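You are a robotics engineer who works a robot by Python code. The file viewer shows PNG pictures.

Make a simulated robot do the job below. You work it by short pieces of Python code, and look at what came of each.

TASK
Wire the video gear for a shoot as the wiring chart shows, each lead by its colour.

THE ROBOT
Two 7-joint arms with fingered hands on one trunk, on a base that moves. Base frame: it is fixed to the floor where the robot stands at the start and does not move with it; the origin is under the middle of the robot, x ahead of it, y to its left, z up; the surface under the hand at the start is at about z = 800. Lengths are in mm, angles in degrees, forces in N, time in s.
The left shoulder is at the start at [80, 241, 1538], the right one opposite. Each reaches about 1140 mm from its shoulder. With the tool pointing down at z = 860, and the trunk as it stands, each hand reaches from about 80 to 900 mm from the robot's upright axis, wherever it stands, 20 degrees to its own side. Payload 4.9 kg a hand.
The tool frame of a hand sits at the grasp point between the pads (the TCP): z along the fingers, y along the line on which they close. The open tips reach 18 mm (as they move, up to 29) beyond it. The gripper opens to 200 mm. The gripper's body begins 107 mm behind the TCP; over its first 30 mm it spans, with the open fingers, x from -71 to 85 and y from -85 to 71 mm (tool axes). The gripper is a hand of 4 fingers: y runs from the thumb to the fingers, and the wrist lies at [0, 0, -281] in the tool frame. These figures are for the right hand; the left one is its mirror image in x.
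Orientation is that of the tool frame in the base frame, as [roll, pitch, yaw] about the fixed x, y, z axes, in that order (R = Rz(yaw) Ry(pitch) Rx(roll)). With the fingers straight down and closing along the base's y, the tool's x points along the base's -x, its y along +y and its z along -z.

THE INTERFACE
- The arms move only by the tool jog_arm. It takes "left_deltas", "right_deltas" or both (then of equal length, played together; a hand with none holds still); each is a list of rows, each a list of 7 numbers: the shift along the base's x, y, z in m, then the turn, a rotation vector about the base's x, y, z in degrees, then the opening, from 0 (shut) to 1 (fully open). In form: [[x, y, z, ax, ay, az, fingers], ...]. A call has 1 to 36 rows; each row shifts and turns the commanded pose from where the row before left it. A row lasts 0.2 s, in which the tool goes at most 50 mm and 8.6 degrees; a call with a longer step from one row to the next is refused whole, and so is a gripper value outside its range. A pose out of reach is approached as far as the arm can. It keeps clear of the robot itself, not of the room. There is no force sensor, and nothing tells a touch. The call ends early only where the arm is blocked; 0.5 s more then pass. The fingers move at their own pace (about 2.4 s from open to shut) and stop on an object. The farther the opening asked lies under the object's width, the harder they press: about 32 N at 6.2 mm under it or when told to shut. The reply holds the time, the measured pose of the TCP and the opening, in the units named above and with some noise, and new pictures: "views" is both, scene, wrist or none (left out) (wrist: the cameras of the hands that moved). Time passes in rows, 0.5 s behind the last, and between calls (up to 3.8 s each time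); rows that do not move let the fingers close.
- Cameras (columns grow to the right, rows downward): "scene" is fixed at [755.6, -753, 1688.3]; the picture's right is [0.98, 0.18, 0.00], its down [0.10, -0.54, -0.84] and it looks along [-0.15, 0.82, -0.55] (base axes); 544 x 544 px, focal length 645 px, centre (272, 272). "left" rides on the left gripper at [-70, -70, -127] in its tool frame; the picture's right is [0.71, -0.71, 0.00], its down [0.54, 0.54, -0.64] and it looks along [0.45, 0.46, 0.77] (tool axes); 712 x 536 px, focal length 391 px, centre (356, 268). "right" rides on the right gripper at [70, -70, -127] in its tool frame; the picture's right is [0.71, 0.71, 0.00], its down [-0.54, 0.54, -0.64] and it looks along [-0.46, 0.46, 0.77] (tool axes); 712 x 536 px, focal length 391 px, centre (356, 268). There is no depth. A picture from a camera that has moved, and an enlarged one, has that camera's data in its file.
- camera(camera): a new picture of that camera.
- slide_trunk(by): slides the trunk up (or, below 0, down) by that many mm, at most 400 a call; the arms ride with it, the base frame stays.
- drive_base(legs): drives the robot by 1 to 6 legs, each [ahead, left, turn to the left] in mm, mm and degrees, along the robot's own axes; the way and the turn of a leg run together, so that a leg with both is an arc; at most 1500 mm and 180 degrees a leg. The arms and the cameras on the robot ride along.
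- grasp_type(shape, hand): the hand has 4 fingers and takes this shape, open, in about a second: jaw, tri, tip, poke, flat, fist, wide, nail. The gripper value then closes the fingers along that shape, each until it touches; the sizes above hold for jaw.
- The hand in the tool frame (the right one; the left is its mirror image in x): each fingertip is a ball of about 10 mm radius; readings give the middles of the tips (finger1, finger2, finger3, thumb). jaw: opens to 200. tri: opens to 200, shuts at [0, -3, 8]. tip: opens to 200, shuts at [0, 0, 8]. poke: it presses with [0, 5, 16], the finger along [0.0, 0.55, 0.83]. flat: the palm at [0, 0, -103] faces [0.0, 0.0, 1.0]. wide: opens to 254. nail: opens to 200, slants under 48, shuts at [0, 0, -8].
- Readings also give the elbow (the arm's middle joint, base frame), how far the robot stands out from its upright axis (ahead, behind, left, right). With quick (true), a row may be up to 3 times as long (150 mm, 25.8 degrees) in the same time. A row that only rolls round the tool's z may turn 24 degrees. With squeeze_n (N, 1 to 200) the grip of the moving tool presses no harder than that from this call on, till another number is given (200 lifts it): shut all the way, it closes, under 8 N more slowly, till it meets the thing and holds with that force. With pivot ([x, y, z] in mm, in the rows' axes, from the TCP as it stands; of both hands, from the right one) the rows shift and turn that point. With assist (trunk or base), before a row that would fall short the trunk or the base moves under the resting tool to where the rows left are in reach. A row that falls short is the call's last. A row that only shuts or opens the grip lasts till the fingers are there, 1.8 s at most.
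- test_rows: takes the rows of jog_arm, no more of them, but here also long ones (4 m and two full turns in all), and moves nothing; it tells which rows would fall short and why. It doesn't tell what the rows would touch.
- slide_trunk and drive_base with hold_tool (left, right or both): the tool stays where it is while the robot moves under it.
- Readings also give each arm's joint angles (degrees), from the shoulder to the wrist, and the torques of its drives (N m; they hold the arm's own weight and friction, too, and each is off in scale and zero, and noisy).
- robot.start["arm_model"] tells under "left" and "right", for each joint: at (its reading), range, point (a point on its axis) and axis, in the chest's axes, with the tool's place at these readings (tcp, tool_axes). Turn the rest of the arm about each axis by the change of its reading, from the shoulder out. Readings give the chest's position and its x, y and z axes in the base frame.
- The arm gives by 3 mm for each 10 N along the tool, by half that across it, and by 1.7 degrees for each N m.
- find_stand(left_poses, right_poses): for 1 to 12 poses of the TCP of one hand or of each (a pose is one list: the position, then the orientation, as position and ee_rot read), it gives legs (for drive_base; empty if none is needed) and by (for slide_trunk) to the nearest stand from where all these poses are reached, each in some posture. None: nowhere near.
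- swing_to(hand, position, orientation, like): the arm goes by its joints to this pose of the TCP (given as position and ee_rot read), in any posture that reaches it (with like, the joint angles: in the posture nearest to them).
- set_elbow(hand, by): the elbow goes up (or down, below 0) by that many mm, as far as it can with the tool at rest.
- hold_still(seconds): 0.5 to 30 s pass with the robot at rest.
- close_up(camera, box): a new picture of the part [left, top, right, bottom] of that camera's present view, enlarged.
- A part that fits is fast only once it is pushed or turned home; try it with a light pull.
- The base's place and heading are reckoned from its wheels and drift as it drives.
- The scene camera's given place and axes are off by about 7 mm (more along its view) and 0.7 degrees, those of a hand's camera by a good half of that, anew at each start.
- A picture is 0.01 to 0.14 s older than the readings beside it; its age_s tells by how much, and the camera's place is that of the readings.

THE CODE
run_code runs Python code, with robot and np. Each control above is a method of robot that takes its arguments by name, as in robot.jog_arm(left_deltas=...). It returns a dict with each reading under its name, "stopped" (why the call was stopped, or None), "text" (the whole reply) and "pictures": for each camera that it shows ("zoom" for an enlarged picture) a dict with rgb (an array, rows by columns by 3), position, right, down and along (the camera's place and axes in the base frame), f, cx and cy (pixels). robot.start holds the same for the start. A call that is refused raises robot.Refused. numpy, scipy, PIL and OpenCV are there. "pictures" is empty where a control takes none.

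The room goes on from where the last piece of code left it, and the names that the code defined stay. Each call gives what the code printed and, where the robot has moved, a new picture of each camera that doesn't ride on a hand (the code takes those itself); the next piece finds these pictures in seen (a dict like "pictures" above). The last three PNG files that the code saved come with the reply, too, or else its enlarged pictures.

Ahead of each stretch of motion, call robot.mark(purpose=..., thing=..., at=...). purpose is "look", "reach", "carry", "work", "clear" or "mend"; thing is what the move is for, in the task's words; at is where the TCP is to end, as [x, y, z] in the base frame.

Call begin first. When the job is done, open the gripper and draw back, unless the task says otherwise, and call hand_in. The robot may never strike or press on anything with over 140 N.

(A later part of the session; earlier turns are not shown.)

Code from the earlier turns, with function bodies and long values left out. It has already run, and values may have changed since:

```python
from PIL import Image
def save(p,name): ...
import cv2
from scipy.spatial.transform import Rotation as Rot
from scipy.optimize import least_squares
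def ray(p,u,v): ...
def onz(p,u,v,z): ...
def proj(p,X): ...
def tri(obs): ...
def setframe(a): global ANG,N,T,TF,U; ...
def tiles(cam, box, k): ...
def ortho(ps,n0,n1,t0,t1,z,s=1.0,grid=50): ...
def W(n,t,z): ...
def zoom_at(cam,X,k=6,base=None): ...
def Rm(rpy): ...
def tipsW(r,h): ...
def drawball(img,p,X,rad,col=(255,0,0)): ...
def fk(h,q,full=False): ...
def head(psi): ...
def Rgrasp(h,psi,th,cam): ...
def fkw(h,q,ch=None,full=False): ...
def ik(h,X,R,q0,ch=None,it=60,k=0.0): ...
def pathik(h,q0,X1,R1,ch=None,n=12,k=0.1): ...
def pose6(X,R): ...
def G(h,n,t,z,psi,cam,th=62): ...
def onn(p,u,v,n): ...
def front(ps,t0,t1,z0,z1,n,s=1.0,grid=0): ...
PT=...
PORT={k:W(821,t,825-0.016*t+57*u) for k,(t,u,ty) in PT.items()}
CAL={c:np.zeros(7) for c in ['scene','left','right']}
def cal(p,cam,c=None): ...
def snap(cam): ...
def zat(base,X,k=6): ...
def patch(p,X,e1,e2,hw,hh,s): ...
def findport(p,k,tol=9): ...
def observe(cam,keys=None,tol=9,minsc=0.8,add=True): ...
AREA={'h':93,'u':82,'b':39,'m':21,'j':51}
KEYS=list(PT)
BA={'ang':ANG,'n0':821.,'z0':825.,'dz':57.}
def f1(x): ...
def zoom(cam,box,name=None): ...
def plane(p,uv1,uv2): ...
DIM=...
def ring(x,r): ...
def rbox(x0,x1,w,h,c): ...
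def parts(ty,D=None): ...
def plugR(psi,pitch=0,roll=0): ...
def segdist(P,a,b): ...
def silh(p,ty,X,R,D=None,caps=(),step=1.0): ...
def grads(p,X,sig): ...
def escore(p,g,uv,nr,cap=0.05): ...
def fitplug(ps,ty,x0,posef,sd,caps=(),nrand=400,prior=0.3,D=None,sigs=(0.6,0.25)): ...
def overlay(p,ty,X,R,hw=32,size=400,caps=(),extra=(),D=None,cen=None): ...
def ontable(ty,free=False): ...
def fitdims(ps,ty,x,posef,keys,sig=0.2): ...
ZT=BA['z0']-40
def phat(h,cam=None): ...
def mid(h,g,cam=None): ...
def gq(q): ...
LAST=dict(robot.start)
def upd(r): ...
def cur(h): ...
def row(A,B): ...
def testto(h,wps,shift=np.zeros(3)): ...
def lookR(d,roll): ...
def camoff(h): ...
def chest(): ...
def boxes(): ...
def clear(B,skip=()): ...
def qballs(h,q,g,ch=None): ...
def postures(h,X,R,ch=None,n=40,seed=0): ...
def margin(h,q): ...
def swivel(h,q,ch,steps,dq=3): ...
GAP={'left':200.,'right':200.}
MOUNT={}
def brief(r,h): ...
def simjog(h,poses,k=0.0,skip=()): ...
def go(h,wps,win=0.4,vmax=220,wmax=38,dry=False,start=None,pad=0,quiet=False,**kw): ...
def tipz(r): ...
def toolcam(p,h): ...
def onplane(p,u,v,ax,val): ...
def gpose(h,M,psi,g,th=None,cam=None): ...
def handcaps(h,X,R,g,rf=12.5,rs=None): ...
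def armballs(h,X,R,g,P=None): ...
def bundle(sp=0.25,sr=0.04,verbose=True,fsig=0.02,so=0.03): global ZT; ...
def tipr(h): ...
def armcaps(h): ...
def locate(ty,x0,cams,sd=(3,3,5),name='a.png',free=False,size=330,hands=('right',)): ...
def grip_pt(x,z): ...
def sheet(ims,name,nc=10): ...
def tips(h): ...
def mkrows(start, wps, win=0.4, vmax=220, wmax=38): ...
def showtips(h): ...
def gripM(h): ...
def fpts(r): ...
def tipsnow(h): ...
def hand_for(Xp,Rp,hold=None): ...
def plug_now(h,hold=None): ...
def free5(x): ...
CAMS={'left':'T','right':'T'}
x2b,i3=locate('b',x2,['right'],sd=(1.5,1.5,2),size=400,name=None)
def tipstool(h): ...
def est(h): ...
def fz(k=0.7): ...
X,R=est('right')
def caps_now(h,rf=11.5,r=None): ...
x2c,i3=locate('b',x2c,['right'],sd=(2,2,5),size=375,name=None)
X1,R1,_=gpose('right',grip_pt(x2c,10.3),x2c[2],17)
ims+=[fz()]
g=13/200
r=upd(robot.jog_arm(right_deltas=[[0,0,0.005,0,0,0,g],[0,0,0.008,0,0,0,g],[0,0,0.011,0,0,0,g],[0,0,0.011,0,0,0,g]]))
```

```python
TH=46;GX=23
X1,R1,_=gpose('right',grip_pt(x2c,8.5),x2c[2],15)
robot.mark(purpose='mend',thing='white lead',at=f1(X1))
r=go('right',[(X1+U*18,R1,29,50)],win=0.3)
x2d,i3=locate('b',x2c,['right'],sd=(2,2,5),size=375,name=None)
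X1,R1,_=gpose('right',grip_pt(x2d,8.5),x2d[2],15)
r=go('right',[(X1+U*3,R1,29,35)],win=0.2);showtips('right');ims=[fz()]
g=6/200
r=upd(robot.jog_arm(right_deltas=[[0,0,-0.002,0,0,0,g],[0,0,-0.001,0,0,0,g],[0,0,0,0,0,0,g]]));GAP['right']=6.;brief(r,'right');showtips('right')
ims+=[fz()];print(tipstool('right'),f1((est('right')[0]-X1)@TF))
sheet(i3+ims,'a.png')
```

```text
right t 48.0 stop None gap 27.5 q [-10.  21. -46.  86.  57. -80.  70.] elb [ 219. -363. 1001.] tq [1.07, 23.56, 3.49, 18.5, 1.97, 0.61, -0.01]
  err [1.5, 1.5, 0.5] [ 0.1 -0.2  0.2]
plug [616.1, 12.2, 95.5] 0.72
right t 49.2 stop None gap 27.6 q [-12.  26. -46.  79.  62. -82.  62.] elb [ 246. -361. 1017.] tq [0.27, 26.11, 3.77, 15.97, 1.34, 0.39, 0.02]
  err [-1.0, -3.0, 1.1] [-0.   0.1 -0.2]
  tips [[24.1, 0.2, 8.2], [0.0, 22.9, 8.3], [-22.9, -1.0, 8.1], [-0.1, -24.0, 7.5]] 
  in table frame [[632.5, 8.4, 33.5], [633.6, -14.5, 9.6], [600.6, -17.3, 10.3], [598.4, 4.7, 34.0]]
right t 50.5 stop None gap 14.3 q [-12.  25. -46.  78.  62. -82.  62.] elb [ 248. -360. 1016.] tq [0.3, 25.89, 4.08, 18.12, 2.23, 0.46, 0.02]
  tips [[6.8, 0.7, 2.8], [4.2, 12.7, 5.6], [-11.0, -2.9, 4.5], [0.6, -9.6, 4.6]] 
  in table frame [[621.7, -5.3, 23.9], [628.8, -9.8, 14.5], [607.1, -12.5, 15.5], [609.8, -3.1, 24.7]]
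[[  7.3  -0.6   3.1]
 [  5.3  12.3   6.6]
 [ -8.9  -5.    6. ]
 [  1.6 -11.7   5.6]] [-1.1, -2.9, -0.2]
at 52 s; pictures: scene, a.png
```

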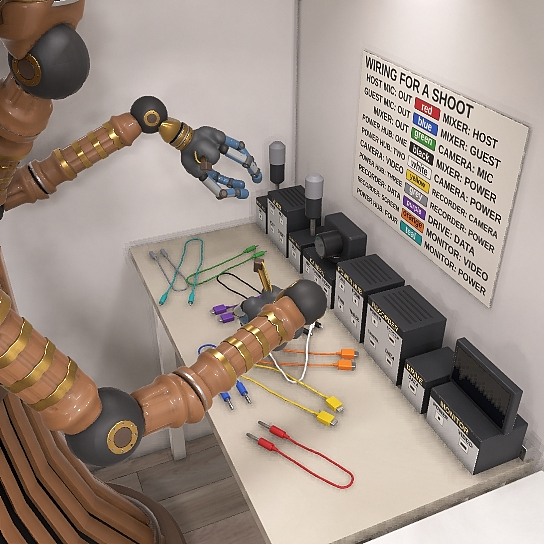

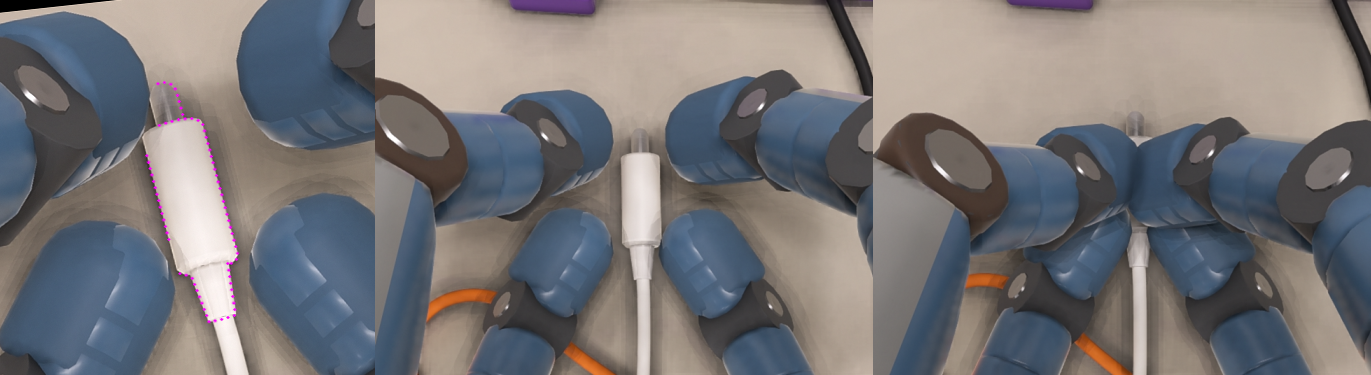

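```python
robot.mark(purpose='carry',thing='white lead to POWER HUB: TWO',at=f1(est('right')[0]+[0,0,35]))
ims=[zoom('right',[270,120,448,254])['rgb']]
g=6/200
r=upd(robot.jog_arm(right_deltas=[[0,0,0.005,0,0,0,g],[0,0,0.008,0,0,0,g],[0,0,0.011,0,0,0,g],[0,0,0.011,0,0,0,g]]));brief(r,'right');showtips('right');print(tipstool('right'))
sheet(ims+[zoom('right',[270,120,448,254])['rgb']],'a.png')
```

```text
right t 55.6 stop None gap 12.9 q [-10.  26. -47.  82.  62. -84.  66.] elb [ 251. -373. 1019.] tq [0.04, 26.26, 4.29, 17.54, 2.3, 0.49, -0.01]
  tips [[6.2, 1.3, 2.7], [4.2, 13.9, 6.5], [-11.5, -2.6, 6.4], [0.7, -9.8, 5.8]] 
  in table frame [[621.2, -5.4, 59.3], [629.1, -9.1, 49.3], [606.4, -10.9, 49.8], [609.1, -1.5, 60.1]]
[[  6.9   0.5   3.3]
 [  4.8  13.4   6.8]
 [ -9.3  -3.8   6.2]
 [  1.1 -10.5   5.8]]
at 57 s; pictures: scene, a.png
```

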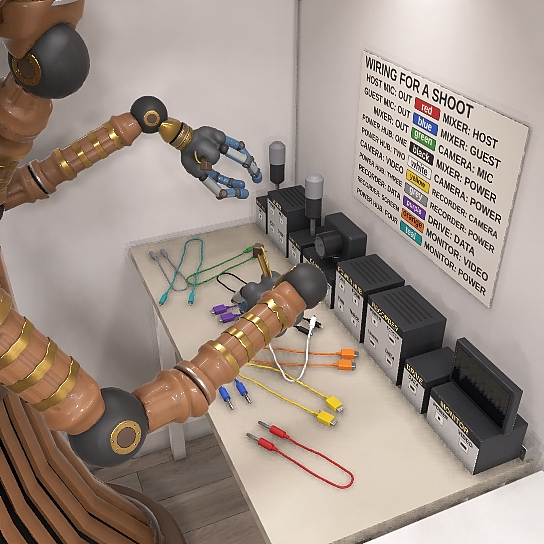

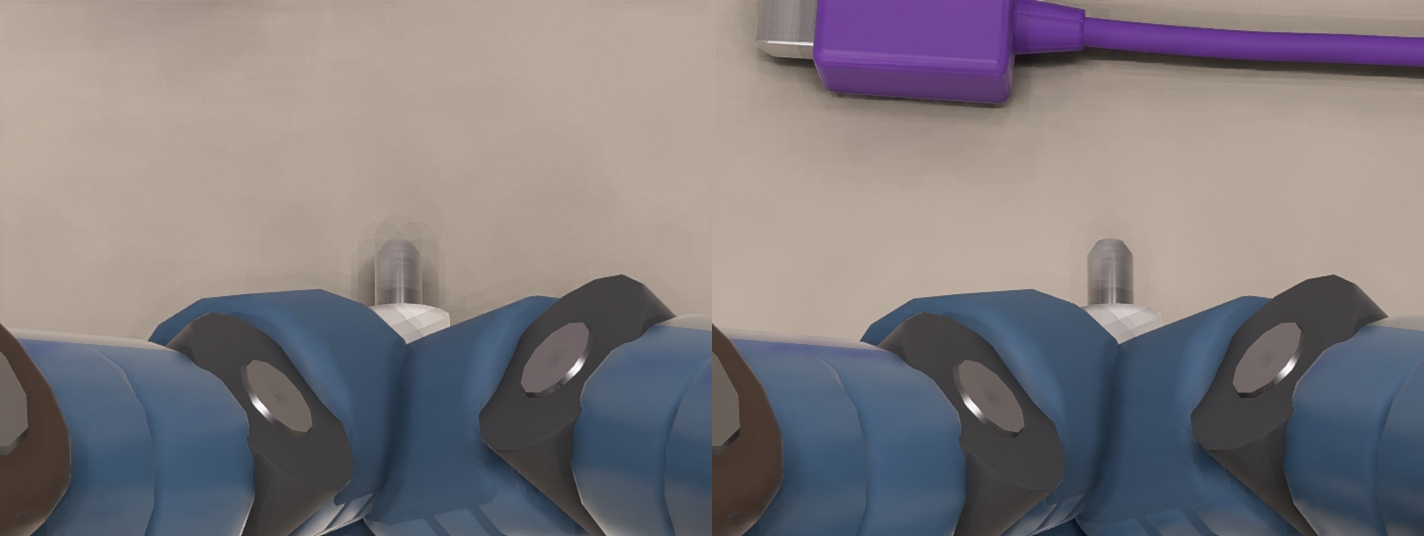

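```python
def lowmid(h):
    t=np.array(LAST[h+'_fingertips']);return (t[1]+t[2])/2
def hold0(h,th,gx):
    R=Rgrasp(h,0,th,CAMS[h]);return lowmid(h)+R.T@(N*gx-U*3),R.T@plugR(0)
def heldf(h,hold,gx=23):
    X,R=est(h);X0=X+R@hold[0];R0=R@hold[1];C=X0-R0[:,0]*gx
    def f(x):
        Rr=R0@Rot.from_euler('ZYX',[x[3],-x[4],x[5] if len(x)>5 else 0],degrees=True).as_matrix()
        return C+R0@np.array(x[:3])+Rr[:,0]*gx,Rr
    return f,X,R
def angs(Rp):
    a=Rot.from_matrix(TF.T@Rp).as_euler('ZYX',degrees=True);return [round(float(v),1) for v in (a[0],-a[1],a[2])]
def fitheld(h,ty,hold,cams,sd=(2,1.5,2,4,6),rf=9.5,extra=(),size=440,hw=26,prior=0.3):
    f,X,R=heldf(h,hold);sd=list(sd)+([4] if ty in 'hu' and len(sd)<6 else []);x0=np.zeros(len(sd));Xp,Rp=f(x0);ps=[]
    for c in cams:
        b=snap(c);d=(Xp-b['position'])@b['along'];ps.append(zat(b,Xp+Rp[:,0]*5,float(np.clip(536*d/(b['f']*75),1.2,6))))
    tl=np.array(LAST[h+'_fingertips']);caps=[]
    for i,(a_,b_,r_) in enumerate(handcaps(h,X,R,0,rf+1.5,tipr(h))):
        caps.append((X+R@tl[i//3],b_,rf) if i%3==0 else (a_,b_,r_))
    x,s=fitplug(ps,ty,x0,f,sd,caps,prior=prior,sigs=(0.5,0.2));Xp,Rp=f(x)
    print('held',f1(x),round(s,2),'pose',f1(Xp@TF-[0,0,ZT]),angs(Rp))
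    return (R.T@(Xp-X),R.T@Rp),[overlay(p,ty,Xp,Rp,size=size,hw=hw,caps=caps,extra=extra,cen=Xp+Rp[:,0]*8) for p in ps]
HOLD=hold0('right',46,25)
HOLD,ims0=fitheld('right','b',HOLD,['right'],sd=(2,1.5,1.5,4,3))
Xt,Rt=hand_for(PORT['cam_power']-N*29,plugR(0,0))
wp=[(Xt-N*45+U*12,Rt,6),(Xt,Rt,6,70)]
go('right',wp,dry=True)
robot.mark(purpose='carry',thing='white lead to CAMERA: POWER',at=f1(Xt))
r=go('right',wp,vmax=160);showtips('right')
H2,ims=fitheld('right','b',HOLD,['right','scene'])
sheet(ims0+ims+[snap('right')['rgb'][:440,130:560]],'a.png')
```

```text
held [-0.2, 0.5, -0.4, 0.2, 0.3] 0.48 pose [614.8, 14.6, 46.1] [95.6, 0.2, 0.1]
18 rows (array([-87.,  30.,  27.,  70., -37., -57., 169.]), 0, (29, 'finger', 'table'), array([ 197., -117., 1038.])) ['every row is in reach']
right t 66.3 stop None gap 12.9 q [-81.  28.  16.  72. -33. -60. 172.] elb [ 210. -141. 1030.] tq [0.7, 33.41, -1.96, 20.32, -0.93, 1.05, -0.04]
  err [1.6, 1.0, 2.4] [-0.1  0.   0.6]
  tips [[6.2, 1.3, 2.7], [3.7, 12.4, 5.4], [-10.9, -2.5, 4.9], [0.7, -9.8, 5.8]] 
  in table frame [[766.3, 80.5, 55.7], [761.6, 74.4, 46.9], [761.2, 95.3, 47.4], [771.2, 92.3, 56.3]]
held [-0.7, -0.5, -3.7, -0.6, 0.8] 0.46 pose [786.0, 84.4, 39.0] [0.0, 0.8, -0.1]
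at 70 s; pictures: scene, a.png
```

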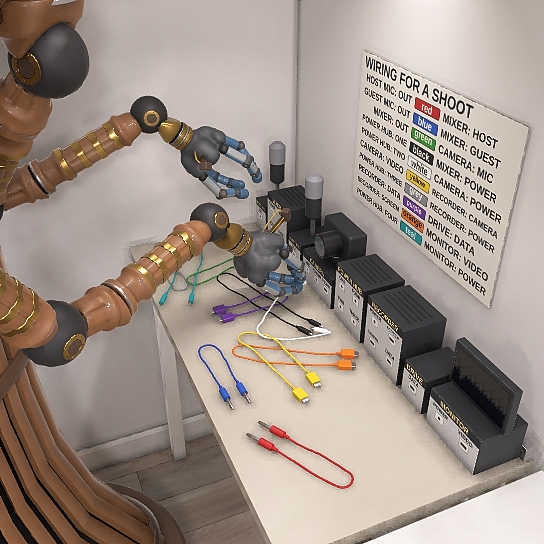

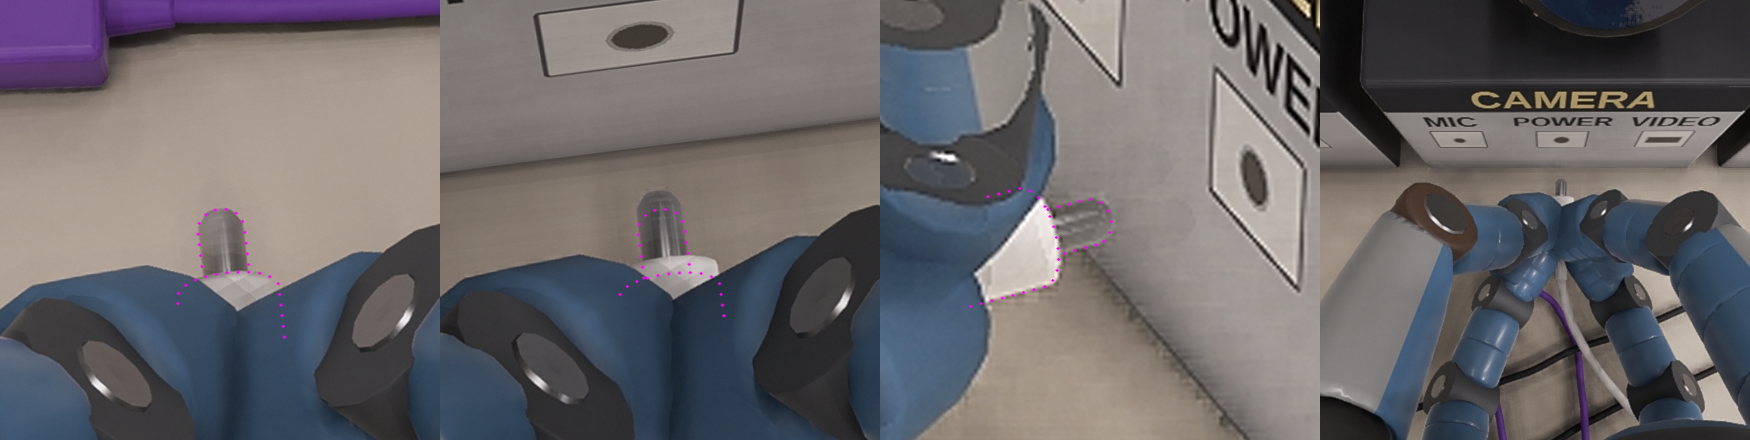

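```python
def heldcaps(h,X,R,rf=9.5):
    tl=np.array(LAST[h+'_fingertips']);caps=[]
    for i,(a_,b_,r_) in enumerate(handcaps(h,X,R,0,rf+1.5,tipr(h))):
        caps.append((X+R@tl[i//3],b_,rf) if i%3==0 else (a_,b_,r_))
    return caps
def overlay(p,ty,X,R,hw=32,size=400,caps=(),extra=(),D=None,cen=None):
    cen=X+R@np.array([-12,0,0]) if cen is None else cen;c=proj(p,cen);pxmm=p['f']/((cen-p['position'])@p['along']);k=size/(2*hw*pxmm)
    Rr=k*np.eye(2);off=size/2-Rr@c
    im=cv2.warpAffine(np.ascontiguousarray(p['rgb']).astype(np.uint8),np.c_[Rr,off+Rr@[0.5,0.5]-0.5],(size,size),flags=cv2.INTER_CUBIC)
    if ty:
        for uv in proj(p,X+silh(p,ty,X,R,D,caps,1.0)[0]@R.T)@Rr.T+off-0.5: cv2.circle(im,(int(uv[0]*16),int(uv[1]*16)),16,(255,0,255),-1,cv2.LINE_AA,4)
    for E in extra:
        for uv in np.atleast_2d(proj(p,E))@Rr.T+off-0.5: cv2.circle(im,(int(uv[0]*16),int(uv[1]*16)),14,(0,255,0),-1,cv2.LINE_AA,4)
    return im
def fitheld(h,ty,hold,cams,port=None,sd=(2,1.5,2.5,4,6),size=440,hw=24,prior=0.25):
    f,X,R=heldf(h,hold);sd=np.array(list(sd)+([4] if ty in 'hu' and len(sd)<6 else []),float);x0=np.zeros(len(sd));Xp,Rp=f(x0);ps=[];pl=DIM[ty]['pl']
    for c in cams:
        b=snap(c);d=(Xp-b['position'])@b['along'];p=zat(b,Xp+Rp[:,0]*(pl/2+8),float(np.clip(536*d/(b['f']*(80+pl)),1.2,6)))
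        if port:
            Y,sc,im,ar=findport(p,port,4)
            if Y is not None and sc>0.9 and 0.8<ar/AREA[PT[port][2]]<1.2:
                d_=Y-PORT[port];print(' ',c,'sees port off by',[round(float(v),2) for v in (d_@TF)[1:]]);p['position']=p['position']-d_
        ps.append(p)
    caps=heldcaps(h,X,R);x=x0
    if len(ps)>1:
        ob=[]
        for p in ps:
            xs,s=fitplug([p],ty,x0,f,sd,caps,prior=prior,sigs=(0.5,0.2));Xs,Rs=f(xs);ob.append((p,*proj(p,Xs+Rs[:,0]*pl/2)))
        Y,er=tri(ob);print('  rays miss by',er)
        x=least_squares(lambda y:np.r_[(f(y)[0]+f(y)[1][:,0]*pl/2-Y)/0.05,y/sd],x0).x
        x,s=fitplug(ps,ty,x,f,sd,caps,prior=prior,nrand=0,sigs=(0.3,0.18))
    else: x,s=fitplug(ps,ty,x0,f,sd,caps,prior=prior,sigs=(0.5,0.2))
    Xp,Rp=f(x);print('held',f1(x),round(s,2),'angles',angs(Rp),'tip-port' if port else 'tip',f1((Xp+Rp[:,0]*pl-(PORT[port] if port else 0))@TF))
    return (R.T@(Xp-X),R.T@Rp),[overlay(p,ty,Xp,Rp,size=size,hw=hw+pl/3,caps=caps,cen=Xp+Rp[:,0]*(pl/2+4)) for p in ps]
H2,ims=fitheld('right','b',HOLD,['right','scene'],'cam_power')
sheet(ims,'a.png')
```

```text
scene sees port off by [-0.09, 0.11]
  rays miss by [0.9, 0.9]
held [1.5, -0.6, -3.7, -0.5, 0.4] 0.43 angles [0.2, 0.4, -0.1] tip-port [-16.9, 0.6, -1.0]
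at 74 s; pictures: a.png
```

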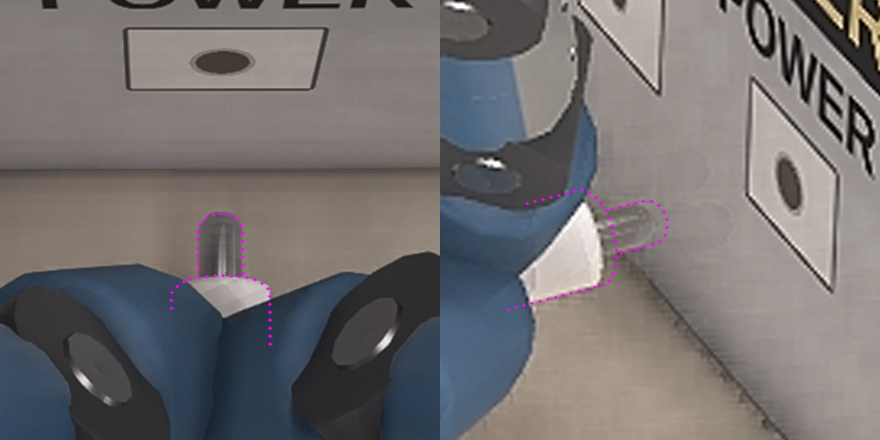

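```python
res,ims=observe('right',minsc=0.85,add=False);print({k:[round(float(x),2) for x in v[1:]] for k,v in res.items()},camoff('right'))
X,R=est('right');print(f1((X-Xt)@TF))
H2,i2=fitheld('right','b',H2,['right','scene'],'cam_power')
sheet(ims[:5]+i2,'a.png')
```

```text
{'hub2': [2.63, 5.05], 'cam_video': [1.26, 4.97], 'cam_power': [0.36, 5.05], 'cam_mic': [-0.47, 4.76], 'guest': [-1.46, 4.54]} [71.52, -71.23, -127.17]
[1.6, 1.1, 2.5]
  scene sees port off by [-0.03, 0.05]
  rays miss by [0.9, 0.9]
held [-0.3, -0.3, 0.2, 0.8, -0.2] 0.43 angles [1.0, 0.1, -0.1] tip-port [-17.1, 0.6, -0.9]
at 79 s; pictures: a.png
```

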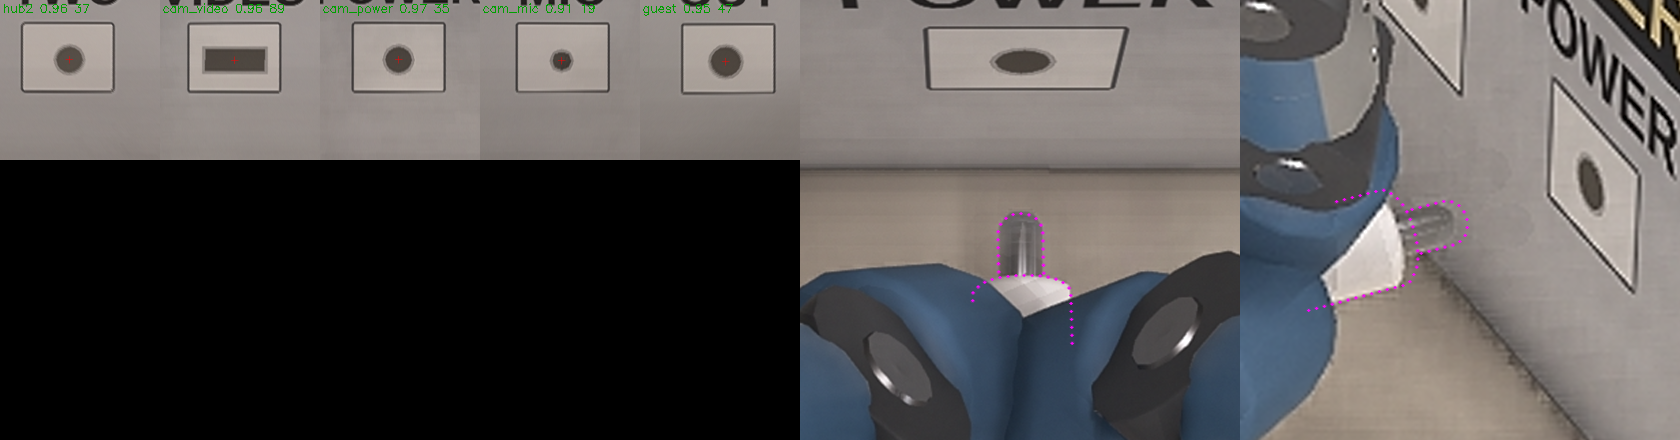

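```python
res,ims=observe('right',minsc=0.9,add=True)
c0={k:v.copy() for k,v in CAL.items()};ba0=dict(BA);p0=dict(PORT)
v=bundle(sp=0.5,sr=0.05)
with np.printoptions(precision=2): print(v[-6:])
print(LAST['robot x, y, heading'],LAST['chest position'],LAST['chest axes'])
Xf,Rf=fkw('right',LAST['right_joint angles'],chest());print('fk',f1(Xf),'est',f1(est('right')[0]),'read',LAST['right_position'])
Image.new('RGB',(8,8)).save('a.png')
```

```text
rms 0.021 max 0.06 {'ang': 33.38, 'n0': 814.58, 'z0': 839.72, 'dz': 54.99} sd [0.04 0.36 0.48 0.02] 0.5584461213810179 drive [-1.98 -0.01 -0.07]
scene [-2.15 -1.25 -5.35  0.21  0.13  0.27 -0.  ] sd [0.89 0.6  0.77 0.02 0.03 0.03]
left [ 1.95  2.29 -4.75  0.19  0.06 -0.16  0.  ] sd [0.53 0.62 0.58 0.05 0.05 0.05]
right [-5.54  3.22 -4.79  0.15 -0.04  0.54 -0.  ] sd [0.34 0.33 0.49 0.03 0.03 0.04]
view noise [0.27 0.36 0.45 0.03 0.03 0.04]
[[-0.35  0.1   0.29 -0.01  0.04  0.  ]
 [ 0.25 -0.3   0.12  0.    0.02  0.  ]
 [ 0.51 -0.27 -0.76  0.01 -0.07 -0.04]
 [ 0.13 -0.61  0.02  0.07 -0.04 -0.07]
 [-0.    0.   -0.   -0.   -0.   -0.  ]
 [-0.    0.39  0.89 -0.02  0.02  0.04]]
[118.6, 0.8, -0.3] [122.2, 5.3, 1409.0] [[1.0, -0.006, -0.0007], [0.006, 1.0, -0.0031], [0.0007, 0.0031, 1.0]]
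fk [582.1, 490.6, 856.2] est [589.2, 490.7, 854.5] read [588.3, 490.0, 852.6]
at 84 s; pictures: a.png
```

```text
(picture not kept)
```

```python
def anchor(cam,near=None,nmax=5):
    keys=KEYS if near is None else sorted(KEYS,key=lambda k:np.linalg.norm(PORT[k]-PORT[near]))[:nmax]
    keys=[k for k in keys if k not in USED]
    res,ims=observe(cam,keys,minsc=0.92,add=False);b=snap(cam);A=np.eye(3)/1.5**2;y=np.zeros(3)
    for k,d in res.items():
        e=TF@d;r_=PORT[k]+e-b['position'];r_/=np.linalg.norm(r_);M=(np.eye(3)-np.outer(r_,r_))/0.06**2;A+=M;y-=M@e
    s=np.linalg.solve(A,y);return s,list(res)
USED=set()
def fitheld(h,ty,hold,cams,port=None,sd=(2,1.5,2.5,4,6),size=420,hw=22,prior=0.25,mind=None):
    f0,X,R=heldf(h,hold);sd=np.array(list(sd)+([4] if ty in 'hu' and len(sd)<6 else []),float);x0=np.zeros(len(sd));ps=[];pl=DIM[ty]['pl'];sh={}
    for c in cams:
        sh[c]=np.zeros(3)
        if port and c!='scene': sh[c],ks=anchor(c,port);print(' ',c,'anchored',f1(sh[c]@TF),len(ks))
    s0=sh.get(h,np.zeros(3));X=X+s0
    def f(x): a,b=f0(x);return a+s0,b
    Xp,Rp=f(x0)
    for c in cams:
        b=snap(c);d=(Xp-b['position'])@b['along'];p=zat(b,Xp+Rp[:,0]*(pl/2+3),float(np.clip(536*d/(b['f']*(62+pl)),1.2,6)));p['position']=p['position']+sh[c];ps.append(p)
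    caps=heldcaps(h,X,R);x=x0
    if len(ps)>1:
        ob=[]
        for p in ps:
            xs,s=fitplug([p],ty,x0,f,sd,caps,prior=prior,sigs=(0.5,0.2),nrand=250);Xs,Rs=f(xs);ob.append((p,*proj(p,Xs+Rs[:,0]*pl/2)))
        Y,er=tri(ob);print('  rays miss by',er)
        x=least_squares(lambda y:np.r_[(f(y)[0]+f(y)[1][:,0]*pl/2-Y)/0.05,y/sd],x0).x
        x,s=fitplug(ps,ty,x,f,sd,caps,prior=prior,nrand=0,sigs=(0.3,0.18))
    else: x,s=fitplug(ps,ty,x0,f,sd,caps,prior=prior,sigs=(0.5,0.2))
    Xp,Rp=f(x);off=(Xp+Rp[:,0]*pl-(PORT[port] if port else 0))@TF
    print('held',f1(x),round(s,2),'angles',angs(Rp),'tip-port' if port else 'tip',f1(off))
    global OFF,PANG;OFF=off;PANG=angs(Rp)
    return (R.T@(Xp-X),R.T@Rp),[overlay(p,ty,Xp,Rp,size=size,hw=hw+pl/3,caps=caps,cen=Xp+Rp[:,0]*(pl/2+2)) for p in ps]
def rel(h,ds,g=None,rot=None,**kw):
    g=GAP[h] if g is None else g
    rows=[[float(v) for v in np.r_[TF@np.array(d[:3],float)/1000,(TF@np.array(d[3:6],float) if len(d)>3 else np.zeros(3)),(d[6] if len(d)>6 else g)/200]] for d in ds]
    r=upd(robot.jog_arm(**{h+'_deltas':rows},**kw));GAP[h]=rows[-1][6]*200
    print(h,'t',r['time_s'],'stop',r['stopped'],'gap',r[h+'_finger_gap'],'tq',r[h+'_joint torques'],'\n  tips',[f1(t) for t in r[h+'_fingertips']]);return r
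H2,i1=fitheld('right','b',H2,['right','scene'],'cam_power')
d=np.array([-3,0,0])-OFF
robot.mark(purpose='work',thing='white lead into CAMERA: POWER',at=f1(est('right')[0]+TF@(d+[12,0,0])))
r=rel('right',[d*[0.35,.6,.6],d*[0.4,.4,.4],d*[0.25,0,0]])
H2,i2=fitheld('right','b',H2,['right','scene'],'cam_power',sd=(1,1,1,2,3))
sheet(i1+i2,'a.png')
```

```text
right anchored [-0.4, -0.1, -1.0] 4
  rays miss by [0.1, 0.1]
held [-0.8, -0.2, 0.9, 0.0, 1.0] 0.51 angles [1.0, 1.2, -0.1] tip-port [-18.9, 0.4, -0.7]
right t 92.2 stop None gap 12.9 tq [-0.03, 34.36, -1.97, 20.57, -0.94, 1.07, -0.03] 
  tips [[6.2, 1.3, 2.7], [3.7, 12.4, 5.4], [-10.9, -2.5, 4.9], [0.7, -9.8, 5.8]]
  right anchored [1.0, 1.4, 0.6] 3
  rays miss by [0.2, 0.2]
held [0.0, 0.5, -0.3, -0.6, 0.4] 0.47 angles [0.2, 1.5, -0.2] tip-port [-2.3, -0.2, -0.7]
at 96 s; pictures: scene, a.png
```

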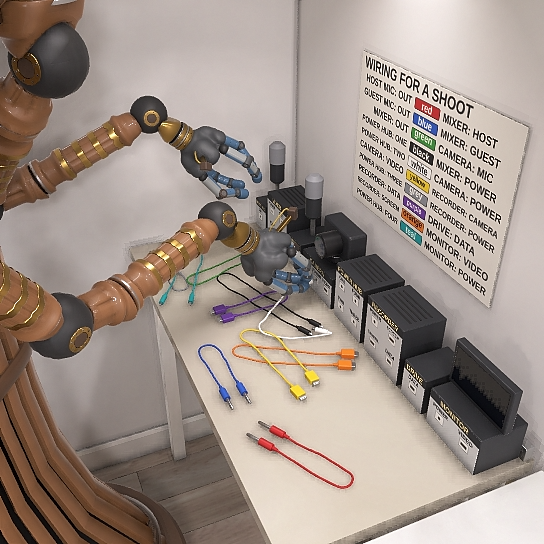

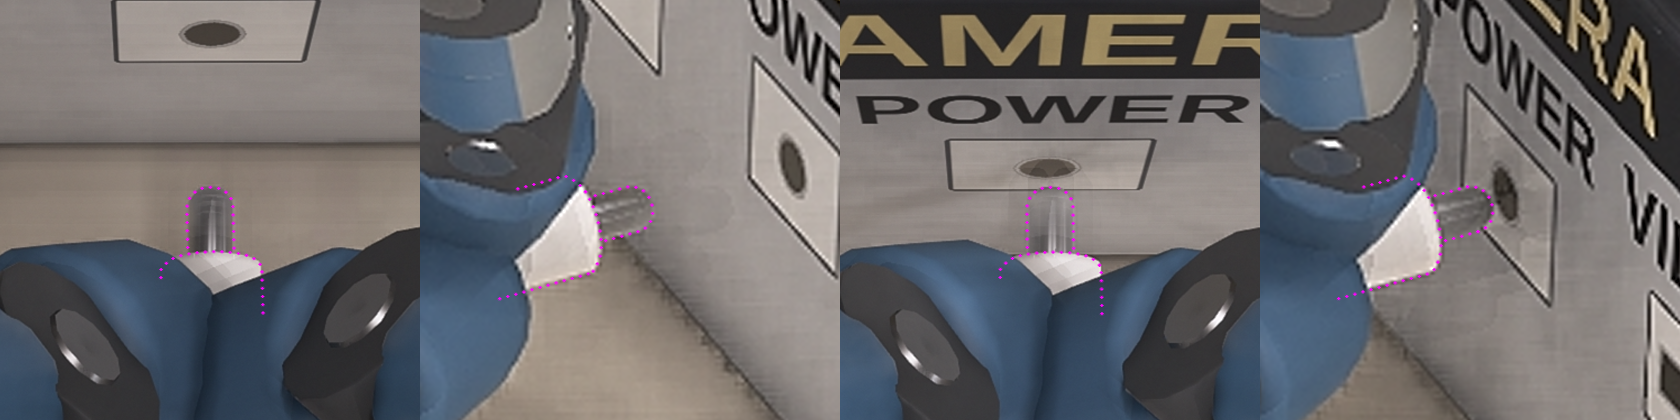

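```python
r=rel('right',[[1.5,0.2,0.7],[2.5,0,0],[3,0,0],[3,0,0],[2,0,0],[1,0,0]])
def portview(h,port,hw=26,size=440,ty=None):
    ims=[];ty=ty or PT[port][2]
    for c in [h,'scene']:
        b=snap(c);d=(PORT[port]-b['position'])@b['along'];p=zat(b,PORT[port]-N*10,float(np.clip(536*d/(b['f']*2.4*hw),1.2,6)))
        if c!='scene':
            s,ks=anchor(c,port);p['position']=p['position']+s
        ims.append(overlay(p,ty,PORT[port],plugR(0),hw=hw,size=size,cen=PORT[port]-N*10))
    return ims
USED.add('cam_power')
sheet(portview('right','cam_power'),'a.png')
```

```text
right t 99.1 stop None gap 12.9 tq [4.69, 39.75, -0.86, 22.23, -2.43, 2.04, 0.03] 
  tips [[5.2, 1.0, 2.2], [2.9, 14.0, 5.9], [-10.8, -3.1, 6.4], [0.7, -9.8, 5.8]]
at 102 s; pictures: scene, a.png
```

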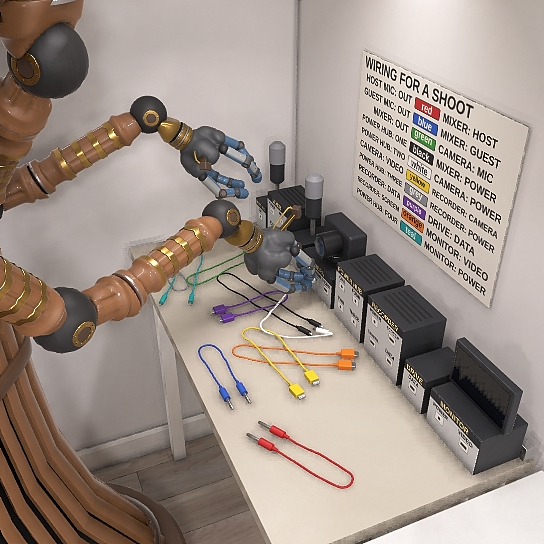

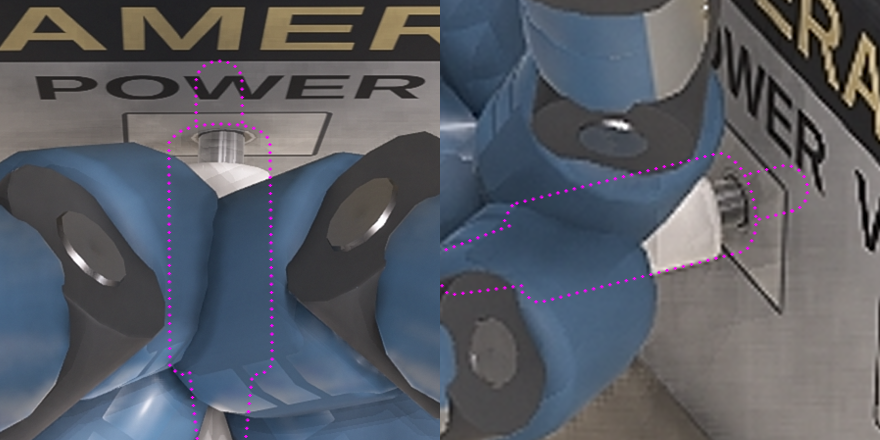

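```python
def force(h,tq0,tq=None):
    X,R,P,A=fkw(h,LAST[h+'_joint angles'],chest(),True);Pt=X+R@lowmid(h)
    J=np.cross(A,(Pt-P)/1000);d=np.array(tq or LAST[h+'_joint torques'])-np.array(tq0);w=1/np.array([.5,.8,.4,.6,.15,.08,.05])
    return f1(np.linalg.lstsq(J*w[:,None],d*w,rcond=None)[0]@TF)
TQ0=[-0.03,34.36,-1.97,20.57,-0.94,1.07,-0.03]
print('force',force('right',TQ0))
r=rel('right',[[2,0,0],[2,0,0]]);print('force',force('right',TQ0))
sheet(portview('right','cam_power'),'a.png')
```

```text
force [5.9, -2.7, 3.0]
right t 104.9 stop None gap 12.9 tq [4.96, 40.07, -0.91, 22.08, -2.43, 2.08, 0.0] 
  tips [[5.2, 1.0, 2.2], [2.9, 14.0, 5.9], [-10.8, -3.1, 6.4], [0.7, -9.8, 5.8]]
force [6.3, -2.7, 2.8]
at 108 s; pictures: scene, a.png
```

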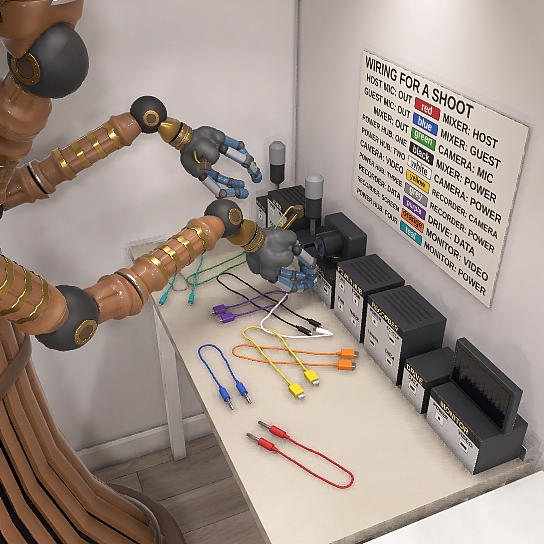

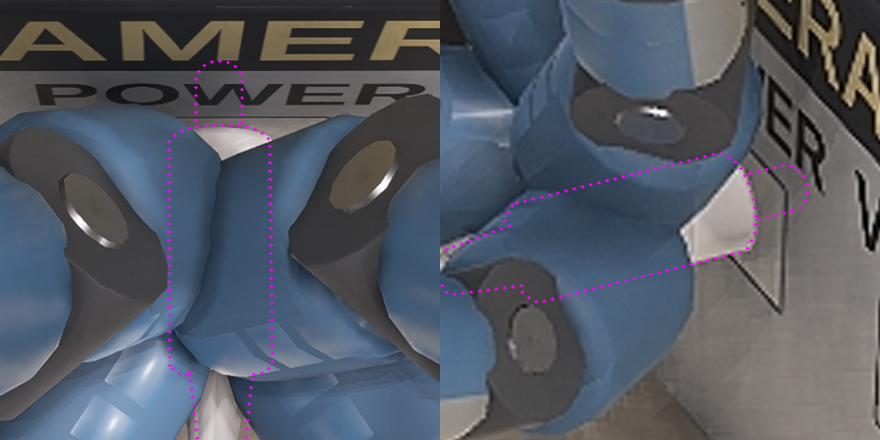

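```python
r=rel('right',[[1,0,0],[1,0,0]]);print('force',force('right',TQ0))
robot.mark(purpose='clear',thing='white lead in CAMERA: POWER',at=f1(est('right')[0]+TF@[-55,0,55]))
r=rel('right',[[-3,0,0,0,0,0,26],[-3,0,0,0,0,0,26],[-3,0,0.5,0,0,0,26],[-5,0,3,0,0,0,26],[-12,0,12,0,0,0,26],[-18,0,22,0,0,0,26],[-12,0,18,0,0,0,26]])
sc=snap('scene')
sheet(portview('right','cam_power',hw=32)+[ortho(tiles('scene',[190,250,400,450],3) and [cal(p,'scene') for p in tiles('scene',[190,250,400,450],3)],500,820,-280,180,ZT+6,1.6)],'a.png')
```

```text
right t 110.5 stop None gap 12.9 tq [5.21, 41.25, -1.34, 22.67, -2.31, 2.59, 0.05] 
  tips [[5.2, 1.0, 2.2], [2.9, 14.0, 5.9], [-10.9, -2.5, 5.9], [0.7, -9.8, 5.8]]
force [8.3, -1.5, 2.7]
right t 112.8 stop None gap 24.8 tq [1.1, 33.2, -1.8, 19.43, -1.17, 0.95, 0.02] 
  tips [[22.4, 0.5, 7.4], [0.1, 22.9, 7.6], [-22.7, -0.3, 7.8], [0.4, -22.6, 8.9]]
at 113 s; pictures: scene, a.png
```

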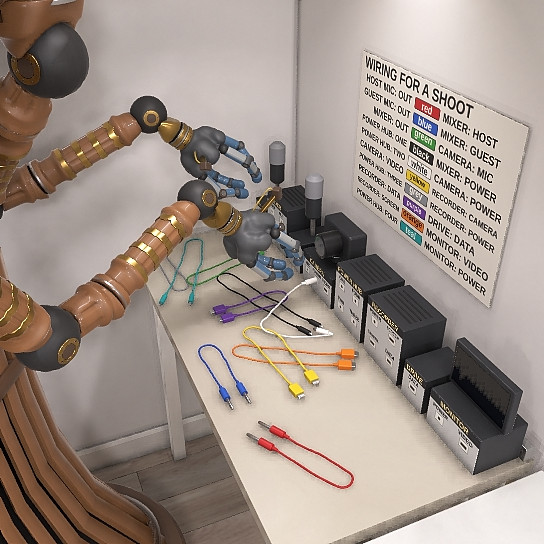

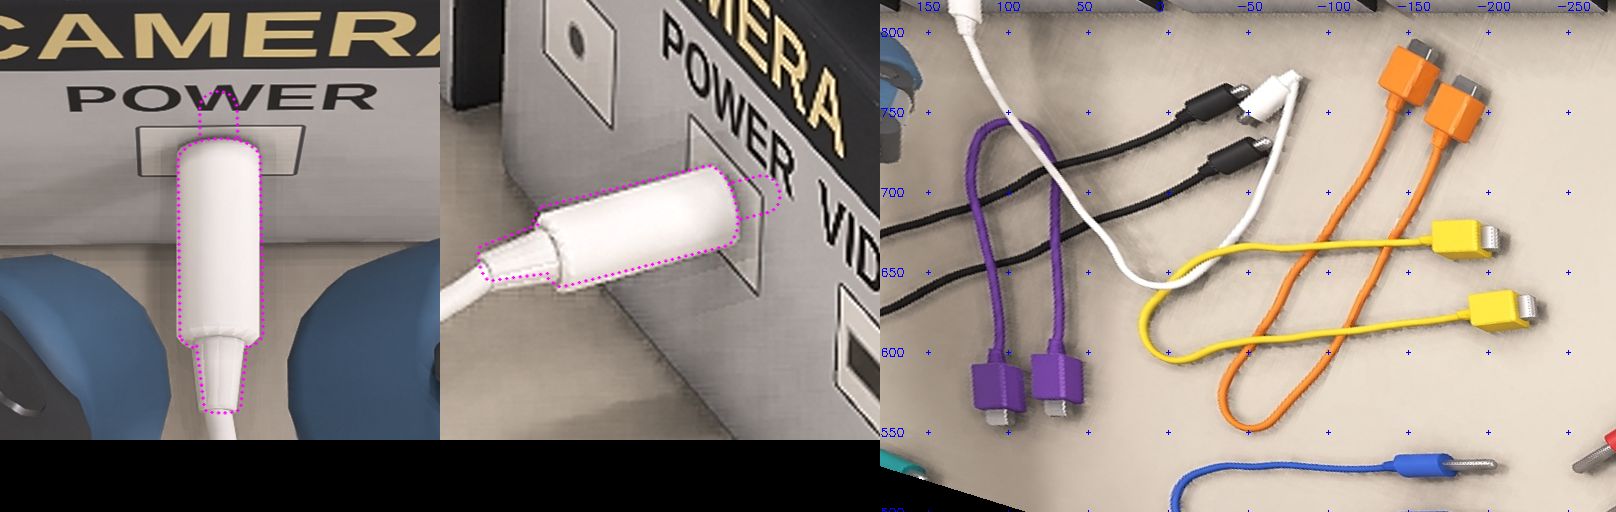

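```python
def ttest(h,wps):
    ps=[est(h)+(GAP[h],)]+[w[:3] for w in wps]
    tx=robot.test_rows(**{h+'_deltas':[row(a,b) for a,b in zip(ps[:-1],ps[1:])]})['text'].split('\n')
    return [x[:170] for x in tx if 'fingertips' not in x]
for h,ks in [('right',['hub2','hub3','hub4','rec_cam','rec_screen','drive','mon_video','cam_mic','guest']),('left',['host','mix_host','guest','cam_video','hub1','hub3','rec_cam','rec_screen'])]:
    for k in ks:
        X,R,g=gpose(h,PORT[k]-N*24,0,10)
        qs=[q for q in postures(h,X,R,n=16,seed=1) if q[5]<0]
        rng=[]
        for sgn in (1,-1):
            qq=[q for q in qs if q[6]*sgn>0]
            if qq:
                al=[q_ for q_,E in swivel(h,qq[0],chest(),25,5)+swivel(h,qq[0],chest(),-25,5)];b_=min(al,key=lambda q:abs(q[6]));rng.append(b_.round().tolist())
        print(h,k,ttest(h,[(X,R,g)]) if h=='right' else '',rng)
Image.new('RGB',(8,8)).save('a.png')
```

```text
right hub2 ['every row is in reach'] [[79.0, -66.0, -70.0, 78.0, -37.0, -27.0, 92.0], [-37.0, 91.0, -148.0, 78.0, 36.0, -46.0, -94.0]]
right hub3 ['every row is in reach'] [[82.0, -66.0, -69.0, 83.0, -28.0, -31.0, 80.0], [-31.0, 92.0, -148.0, 83.0, 30.0, -45.0, -92.0]]
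right hub4 ['every row is in reach'] [[79.0, -66.0, -75.0, 89.0, -33.0, -38.0, 88.0], [-30.0, 98.0, -148.0, 89.0, 33.0, -45.0, -93.0]]
right rec_cam ['every row is in reach'] [[86.0, -66.0, -67.0, 87.0, -21.0, -38.0, 69.0], [-22.0, 92.0, -148.0, 87.0, 22.0, -44.0, -92.0]]
right rec_screen ['every row is in reach'] [[89.0, -66.0, -72.0, 95.0, -22.0, -48.0, 69.0], [-15.0, 99.0, -148.0, 95.0, 20.0, -42.0, -92.0]]
right drive ['every row is in reach'] [[100.0, -66.0, -66.0, 90.0, -15.0, -49.0, 54.0], [-6.0, 92.0, -148.0, 90.0, 10.0, -38.0, -93.0]]
right mon_video ['every row is in reach'] [[-41.0, 92.0, 148.0, 86.0, -26.0, -45.0, 2.0], [8.0, 92.0, -148.0, 86.0, -2.0, -27.0, -93.0]]
right cam_mic ['every row is in reach'] [[-101.0, 67.0, 104.0, 56.0, -88.0, -21.0, 150.0], [-56.0, 85.0, -148.0, 56.0, 56.0, -43.0, -106.0]]
right guest ['right hand would fall short: row 1 (row 1: joint 7 at its end (1 is at the shoulder); short by 13.0 mm and 0.0 degrees; another posture of the arm reaches the last pose; '] [[-66.0, 79.0, -147.0, 37.0, 71.0, -42.0, -119.0]]
left host  [[33.0, 78.0, 131.0, 108.0, -23.0, -86.0, 1.0], [35.0, 80.0, 133.0, 108.0, -25.0, -85.0, -1.0]]
left mix_host  [[25.0, 81.0, 137.0, 116.0, -18.0, -85.0, -1.0], [24.0, 80.0, 136.0, 116.0, -18.0, -85.0, -0.0]]
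left guest  [[8.0, 84.0, 145.0, 124.0, -5.0, -80.0, 0.0], [99.0, 86.0, -148.0, 124.0, -13.0, -55.0, -109.0]]
left cam_video  [[-24.0, 84.0, 148.0, 125.0, 10.0, -63.0, 16.0], [69.0, 84.0, -148.0, 125.0, -0.0, -77.0, -94.0]]
left hub1  [[-31.0, 95.0, 148.0, 129.0, 11.0, -55.0, 14.0], [50.0, 95.0, -148.0, 129.0, 14.0, -80.0, -80.0]]
left hub3  [[-40.0, 88.0, 148.0, 120.0, 17.0, -45.0, 19.0], [41.0, 88.0, -148.0, 120.0, 17.0, -80.0, -77.0]]
left rec_cam  [[-45.0, 91.0, 148.0, 114.0, 23.0, -34.0, 15.0], [27.0, 91.0, -148.0, 114.0, 27.0, -78.0, -72.0]]
left rec_screen  [[-47.0, 100.0, 148.0, 114.0, 29.0, -27.0, 5.0], [17.0, 100.0, -148.0, 114.0, 39.0, -73.0, -69.0]]
at 113 s; pictures: scene, a.png
```

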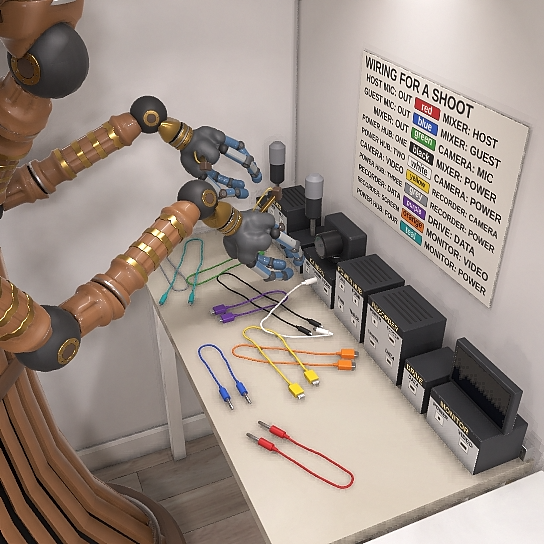

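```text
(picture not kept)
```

```python
def P(h,n,t,psi,z=10,cam=None): return gpose(h,W(n,t,ZT+z),psi,20,None,cam)
def PP(h,k,cam=None): return gpose(h,PORT[k]-N*24,0,10,None,cam)
print('R orange',ttest('right',[P('right',740,-172,-22),PP('right','mon_video')]))
print('R yellow',ttest('right',[P('right',670,-172,-88),PP('right','rec_cam')]))
print('R yellow -60',ttest('right',[P('right',670,-172,-55)]))
print('L yellow',ttest('left',[P('left',700,100,-40,150),P('left',670,-172,-88),PP('left','rec_cam')]))
print('L yellow2',ttest('left',[P('left',700,100,-40,150),P('left',626,-195,-88),PP('left','cam_video')]))
print('L orange',ttest('left',[P('left',700,100,-40,150),P('left',740,-172,-22),PP('left','rec_screen')]))
print('L green',ttest('left',[P('left',745,295,17),PP('left','cam_mic')]))
print('L blue',ttest('left',[P('left',700,100,-40,150),P('left',531,-150,-89),PP('left','guest'),PP('left','mix_host'),PP('left','host')]))
print('R grey',ttest('right',[P('right',530,385,95),PP('right','hub3')]))
print('R red',ttest('right',[P('right',560,-298,122),P('right',600,0,60)]))
def tmap(name='a.png',n0=440,n1=830,t0=-530,t1=480,s=1.6,z=6,k=3):
    cs=np.array([W(n,t,ZT) for n in (n0,n1) for t in (t0,t1)]);uv=proj(snap('scene'),cs)
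    box=[max(0,uv[:,0].min()),max(0,uv[:,1].min()),min(544,uv[:,0].max()),min(544,uv[:,1].max())]
    im=ortho([cal(p,'scene') for p in tiles('scene',box,k)],n0,n1,t0,t1,ZT+z,s)
    if name: sheet([im],name)
    return im
im=tmap()
```

```text
R orange ['every row is in reach']
R yellow ['right hand would fall short: row 1, 2 (row 1: joint 1, 7 at its end (1 is at the shoulder); short by 231.0 mm and 72.0 degrees; another posture of the arm reaches the las']
R yellow -60 ['right hand would fall short: row 1 (row 1: joint 1, 7 at its end (1 is at the shoulder); short by 195.0 mm and 38.0 degrees; another posture of the arm reaches the last p']
L yellow ['left hand would fall short: row 1, 2, 3 (row 1: the arm would meet the other arm; short by 9.0 mm and 3.0 degrees; another posture of the arm reaches the last pose; with ']
L yellow2 ['left hand would fall short: row 1, 2, 3 (row 1: the arm would meet the other arm; short by 9.0 mm and 3.0 degrees; the last pose is in reach with the trunk moved by 150.0']
L orange ['left hand would fall short: row 1, 2, 3 (row 1: the arm would meet the other arm; short by 9.0 mm and 3.0 degrees; another posture of the arm reaches the last pose; with ']
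L green ['left hand would fall short: row 2 (row 2: the arm would meet the other arm; short by 75.0 mm and 7.0 degrees; the last pose is in reach with the trunk moved by -150.0 mm;']
L blue ['left hand would fall short: row 1, 2, 3 (row 1: the arm would meet the other arm; short by 9.0 mm and 3.0 degrees; another posture of the arm reaches the last pose; with ']
R grey ['every row is in reach']
R red ['every row is in reach']
at 113 s; pictures: scene, a.png
```

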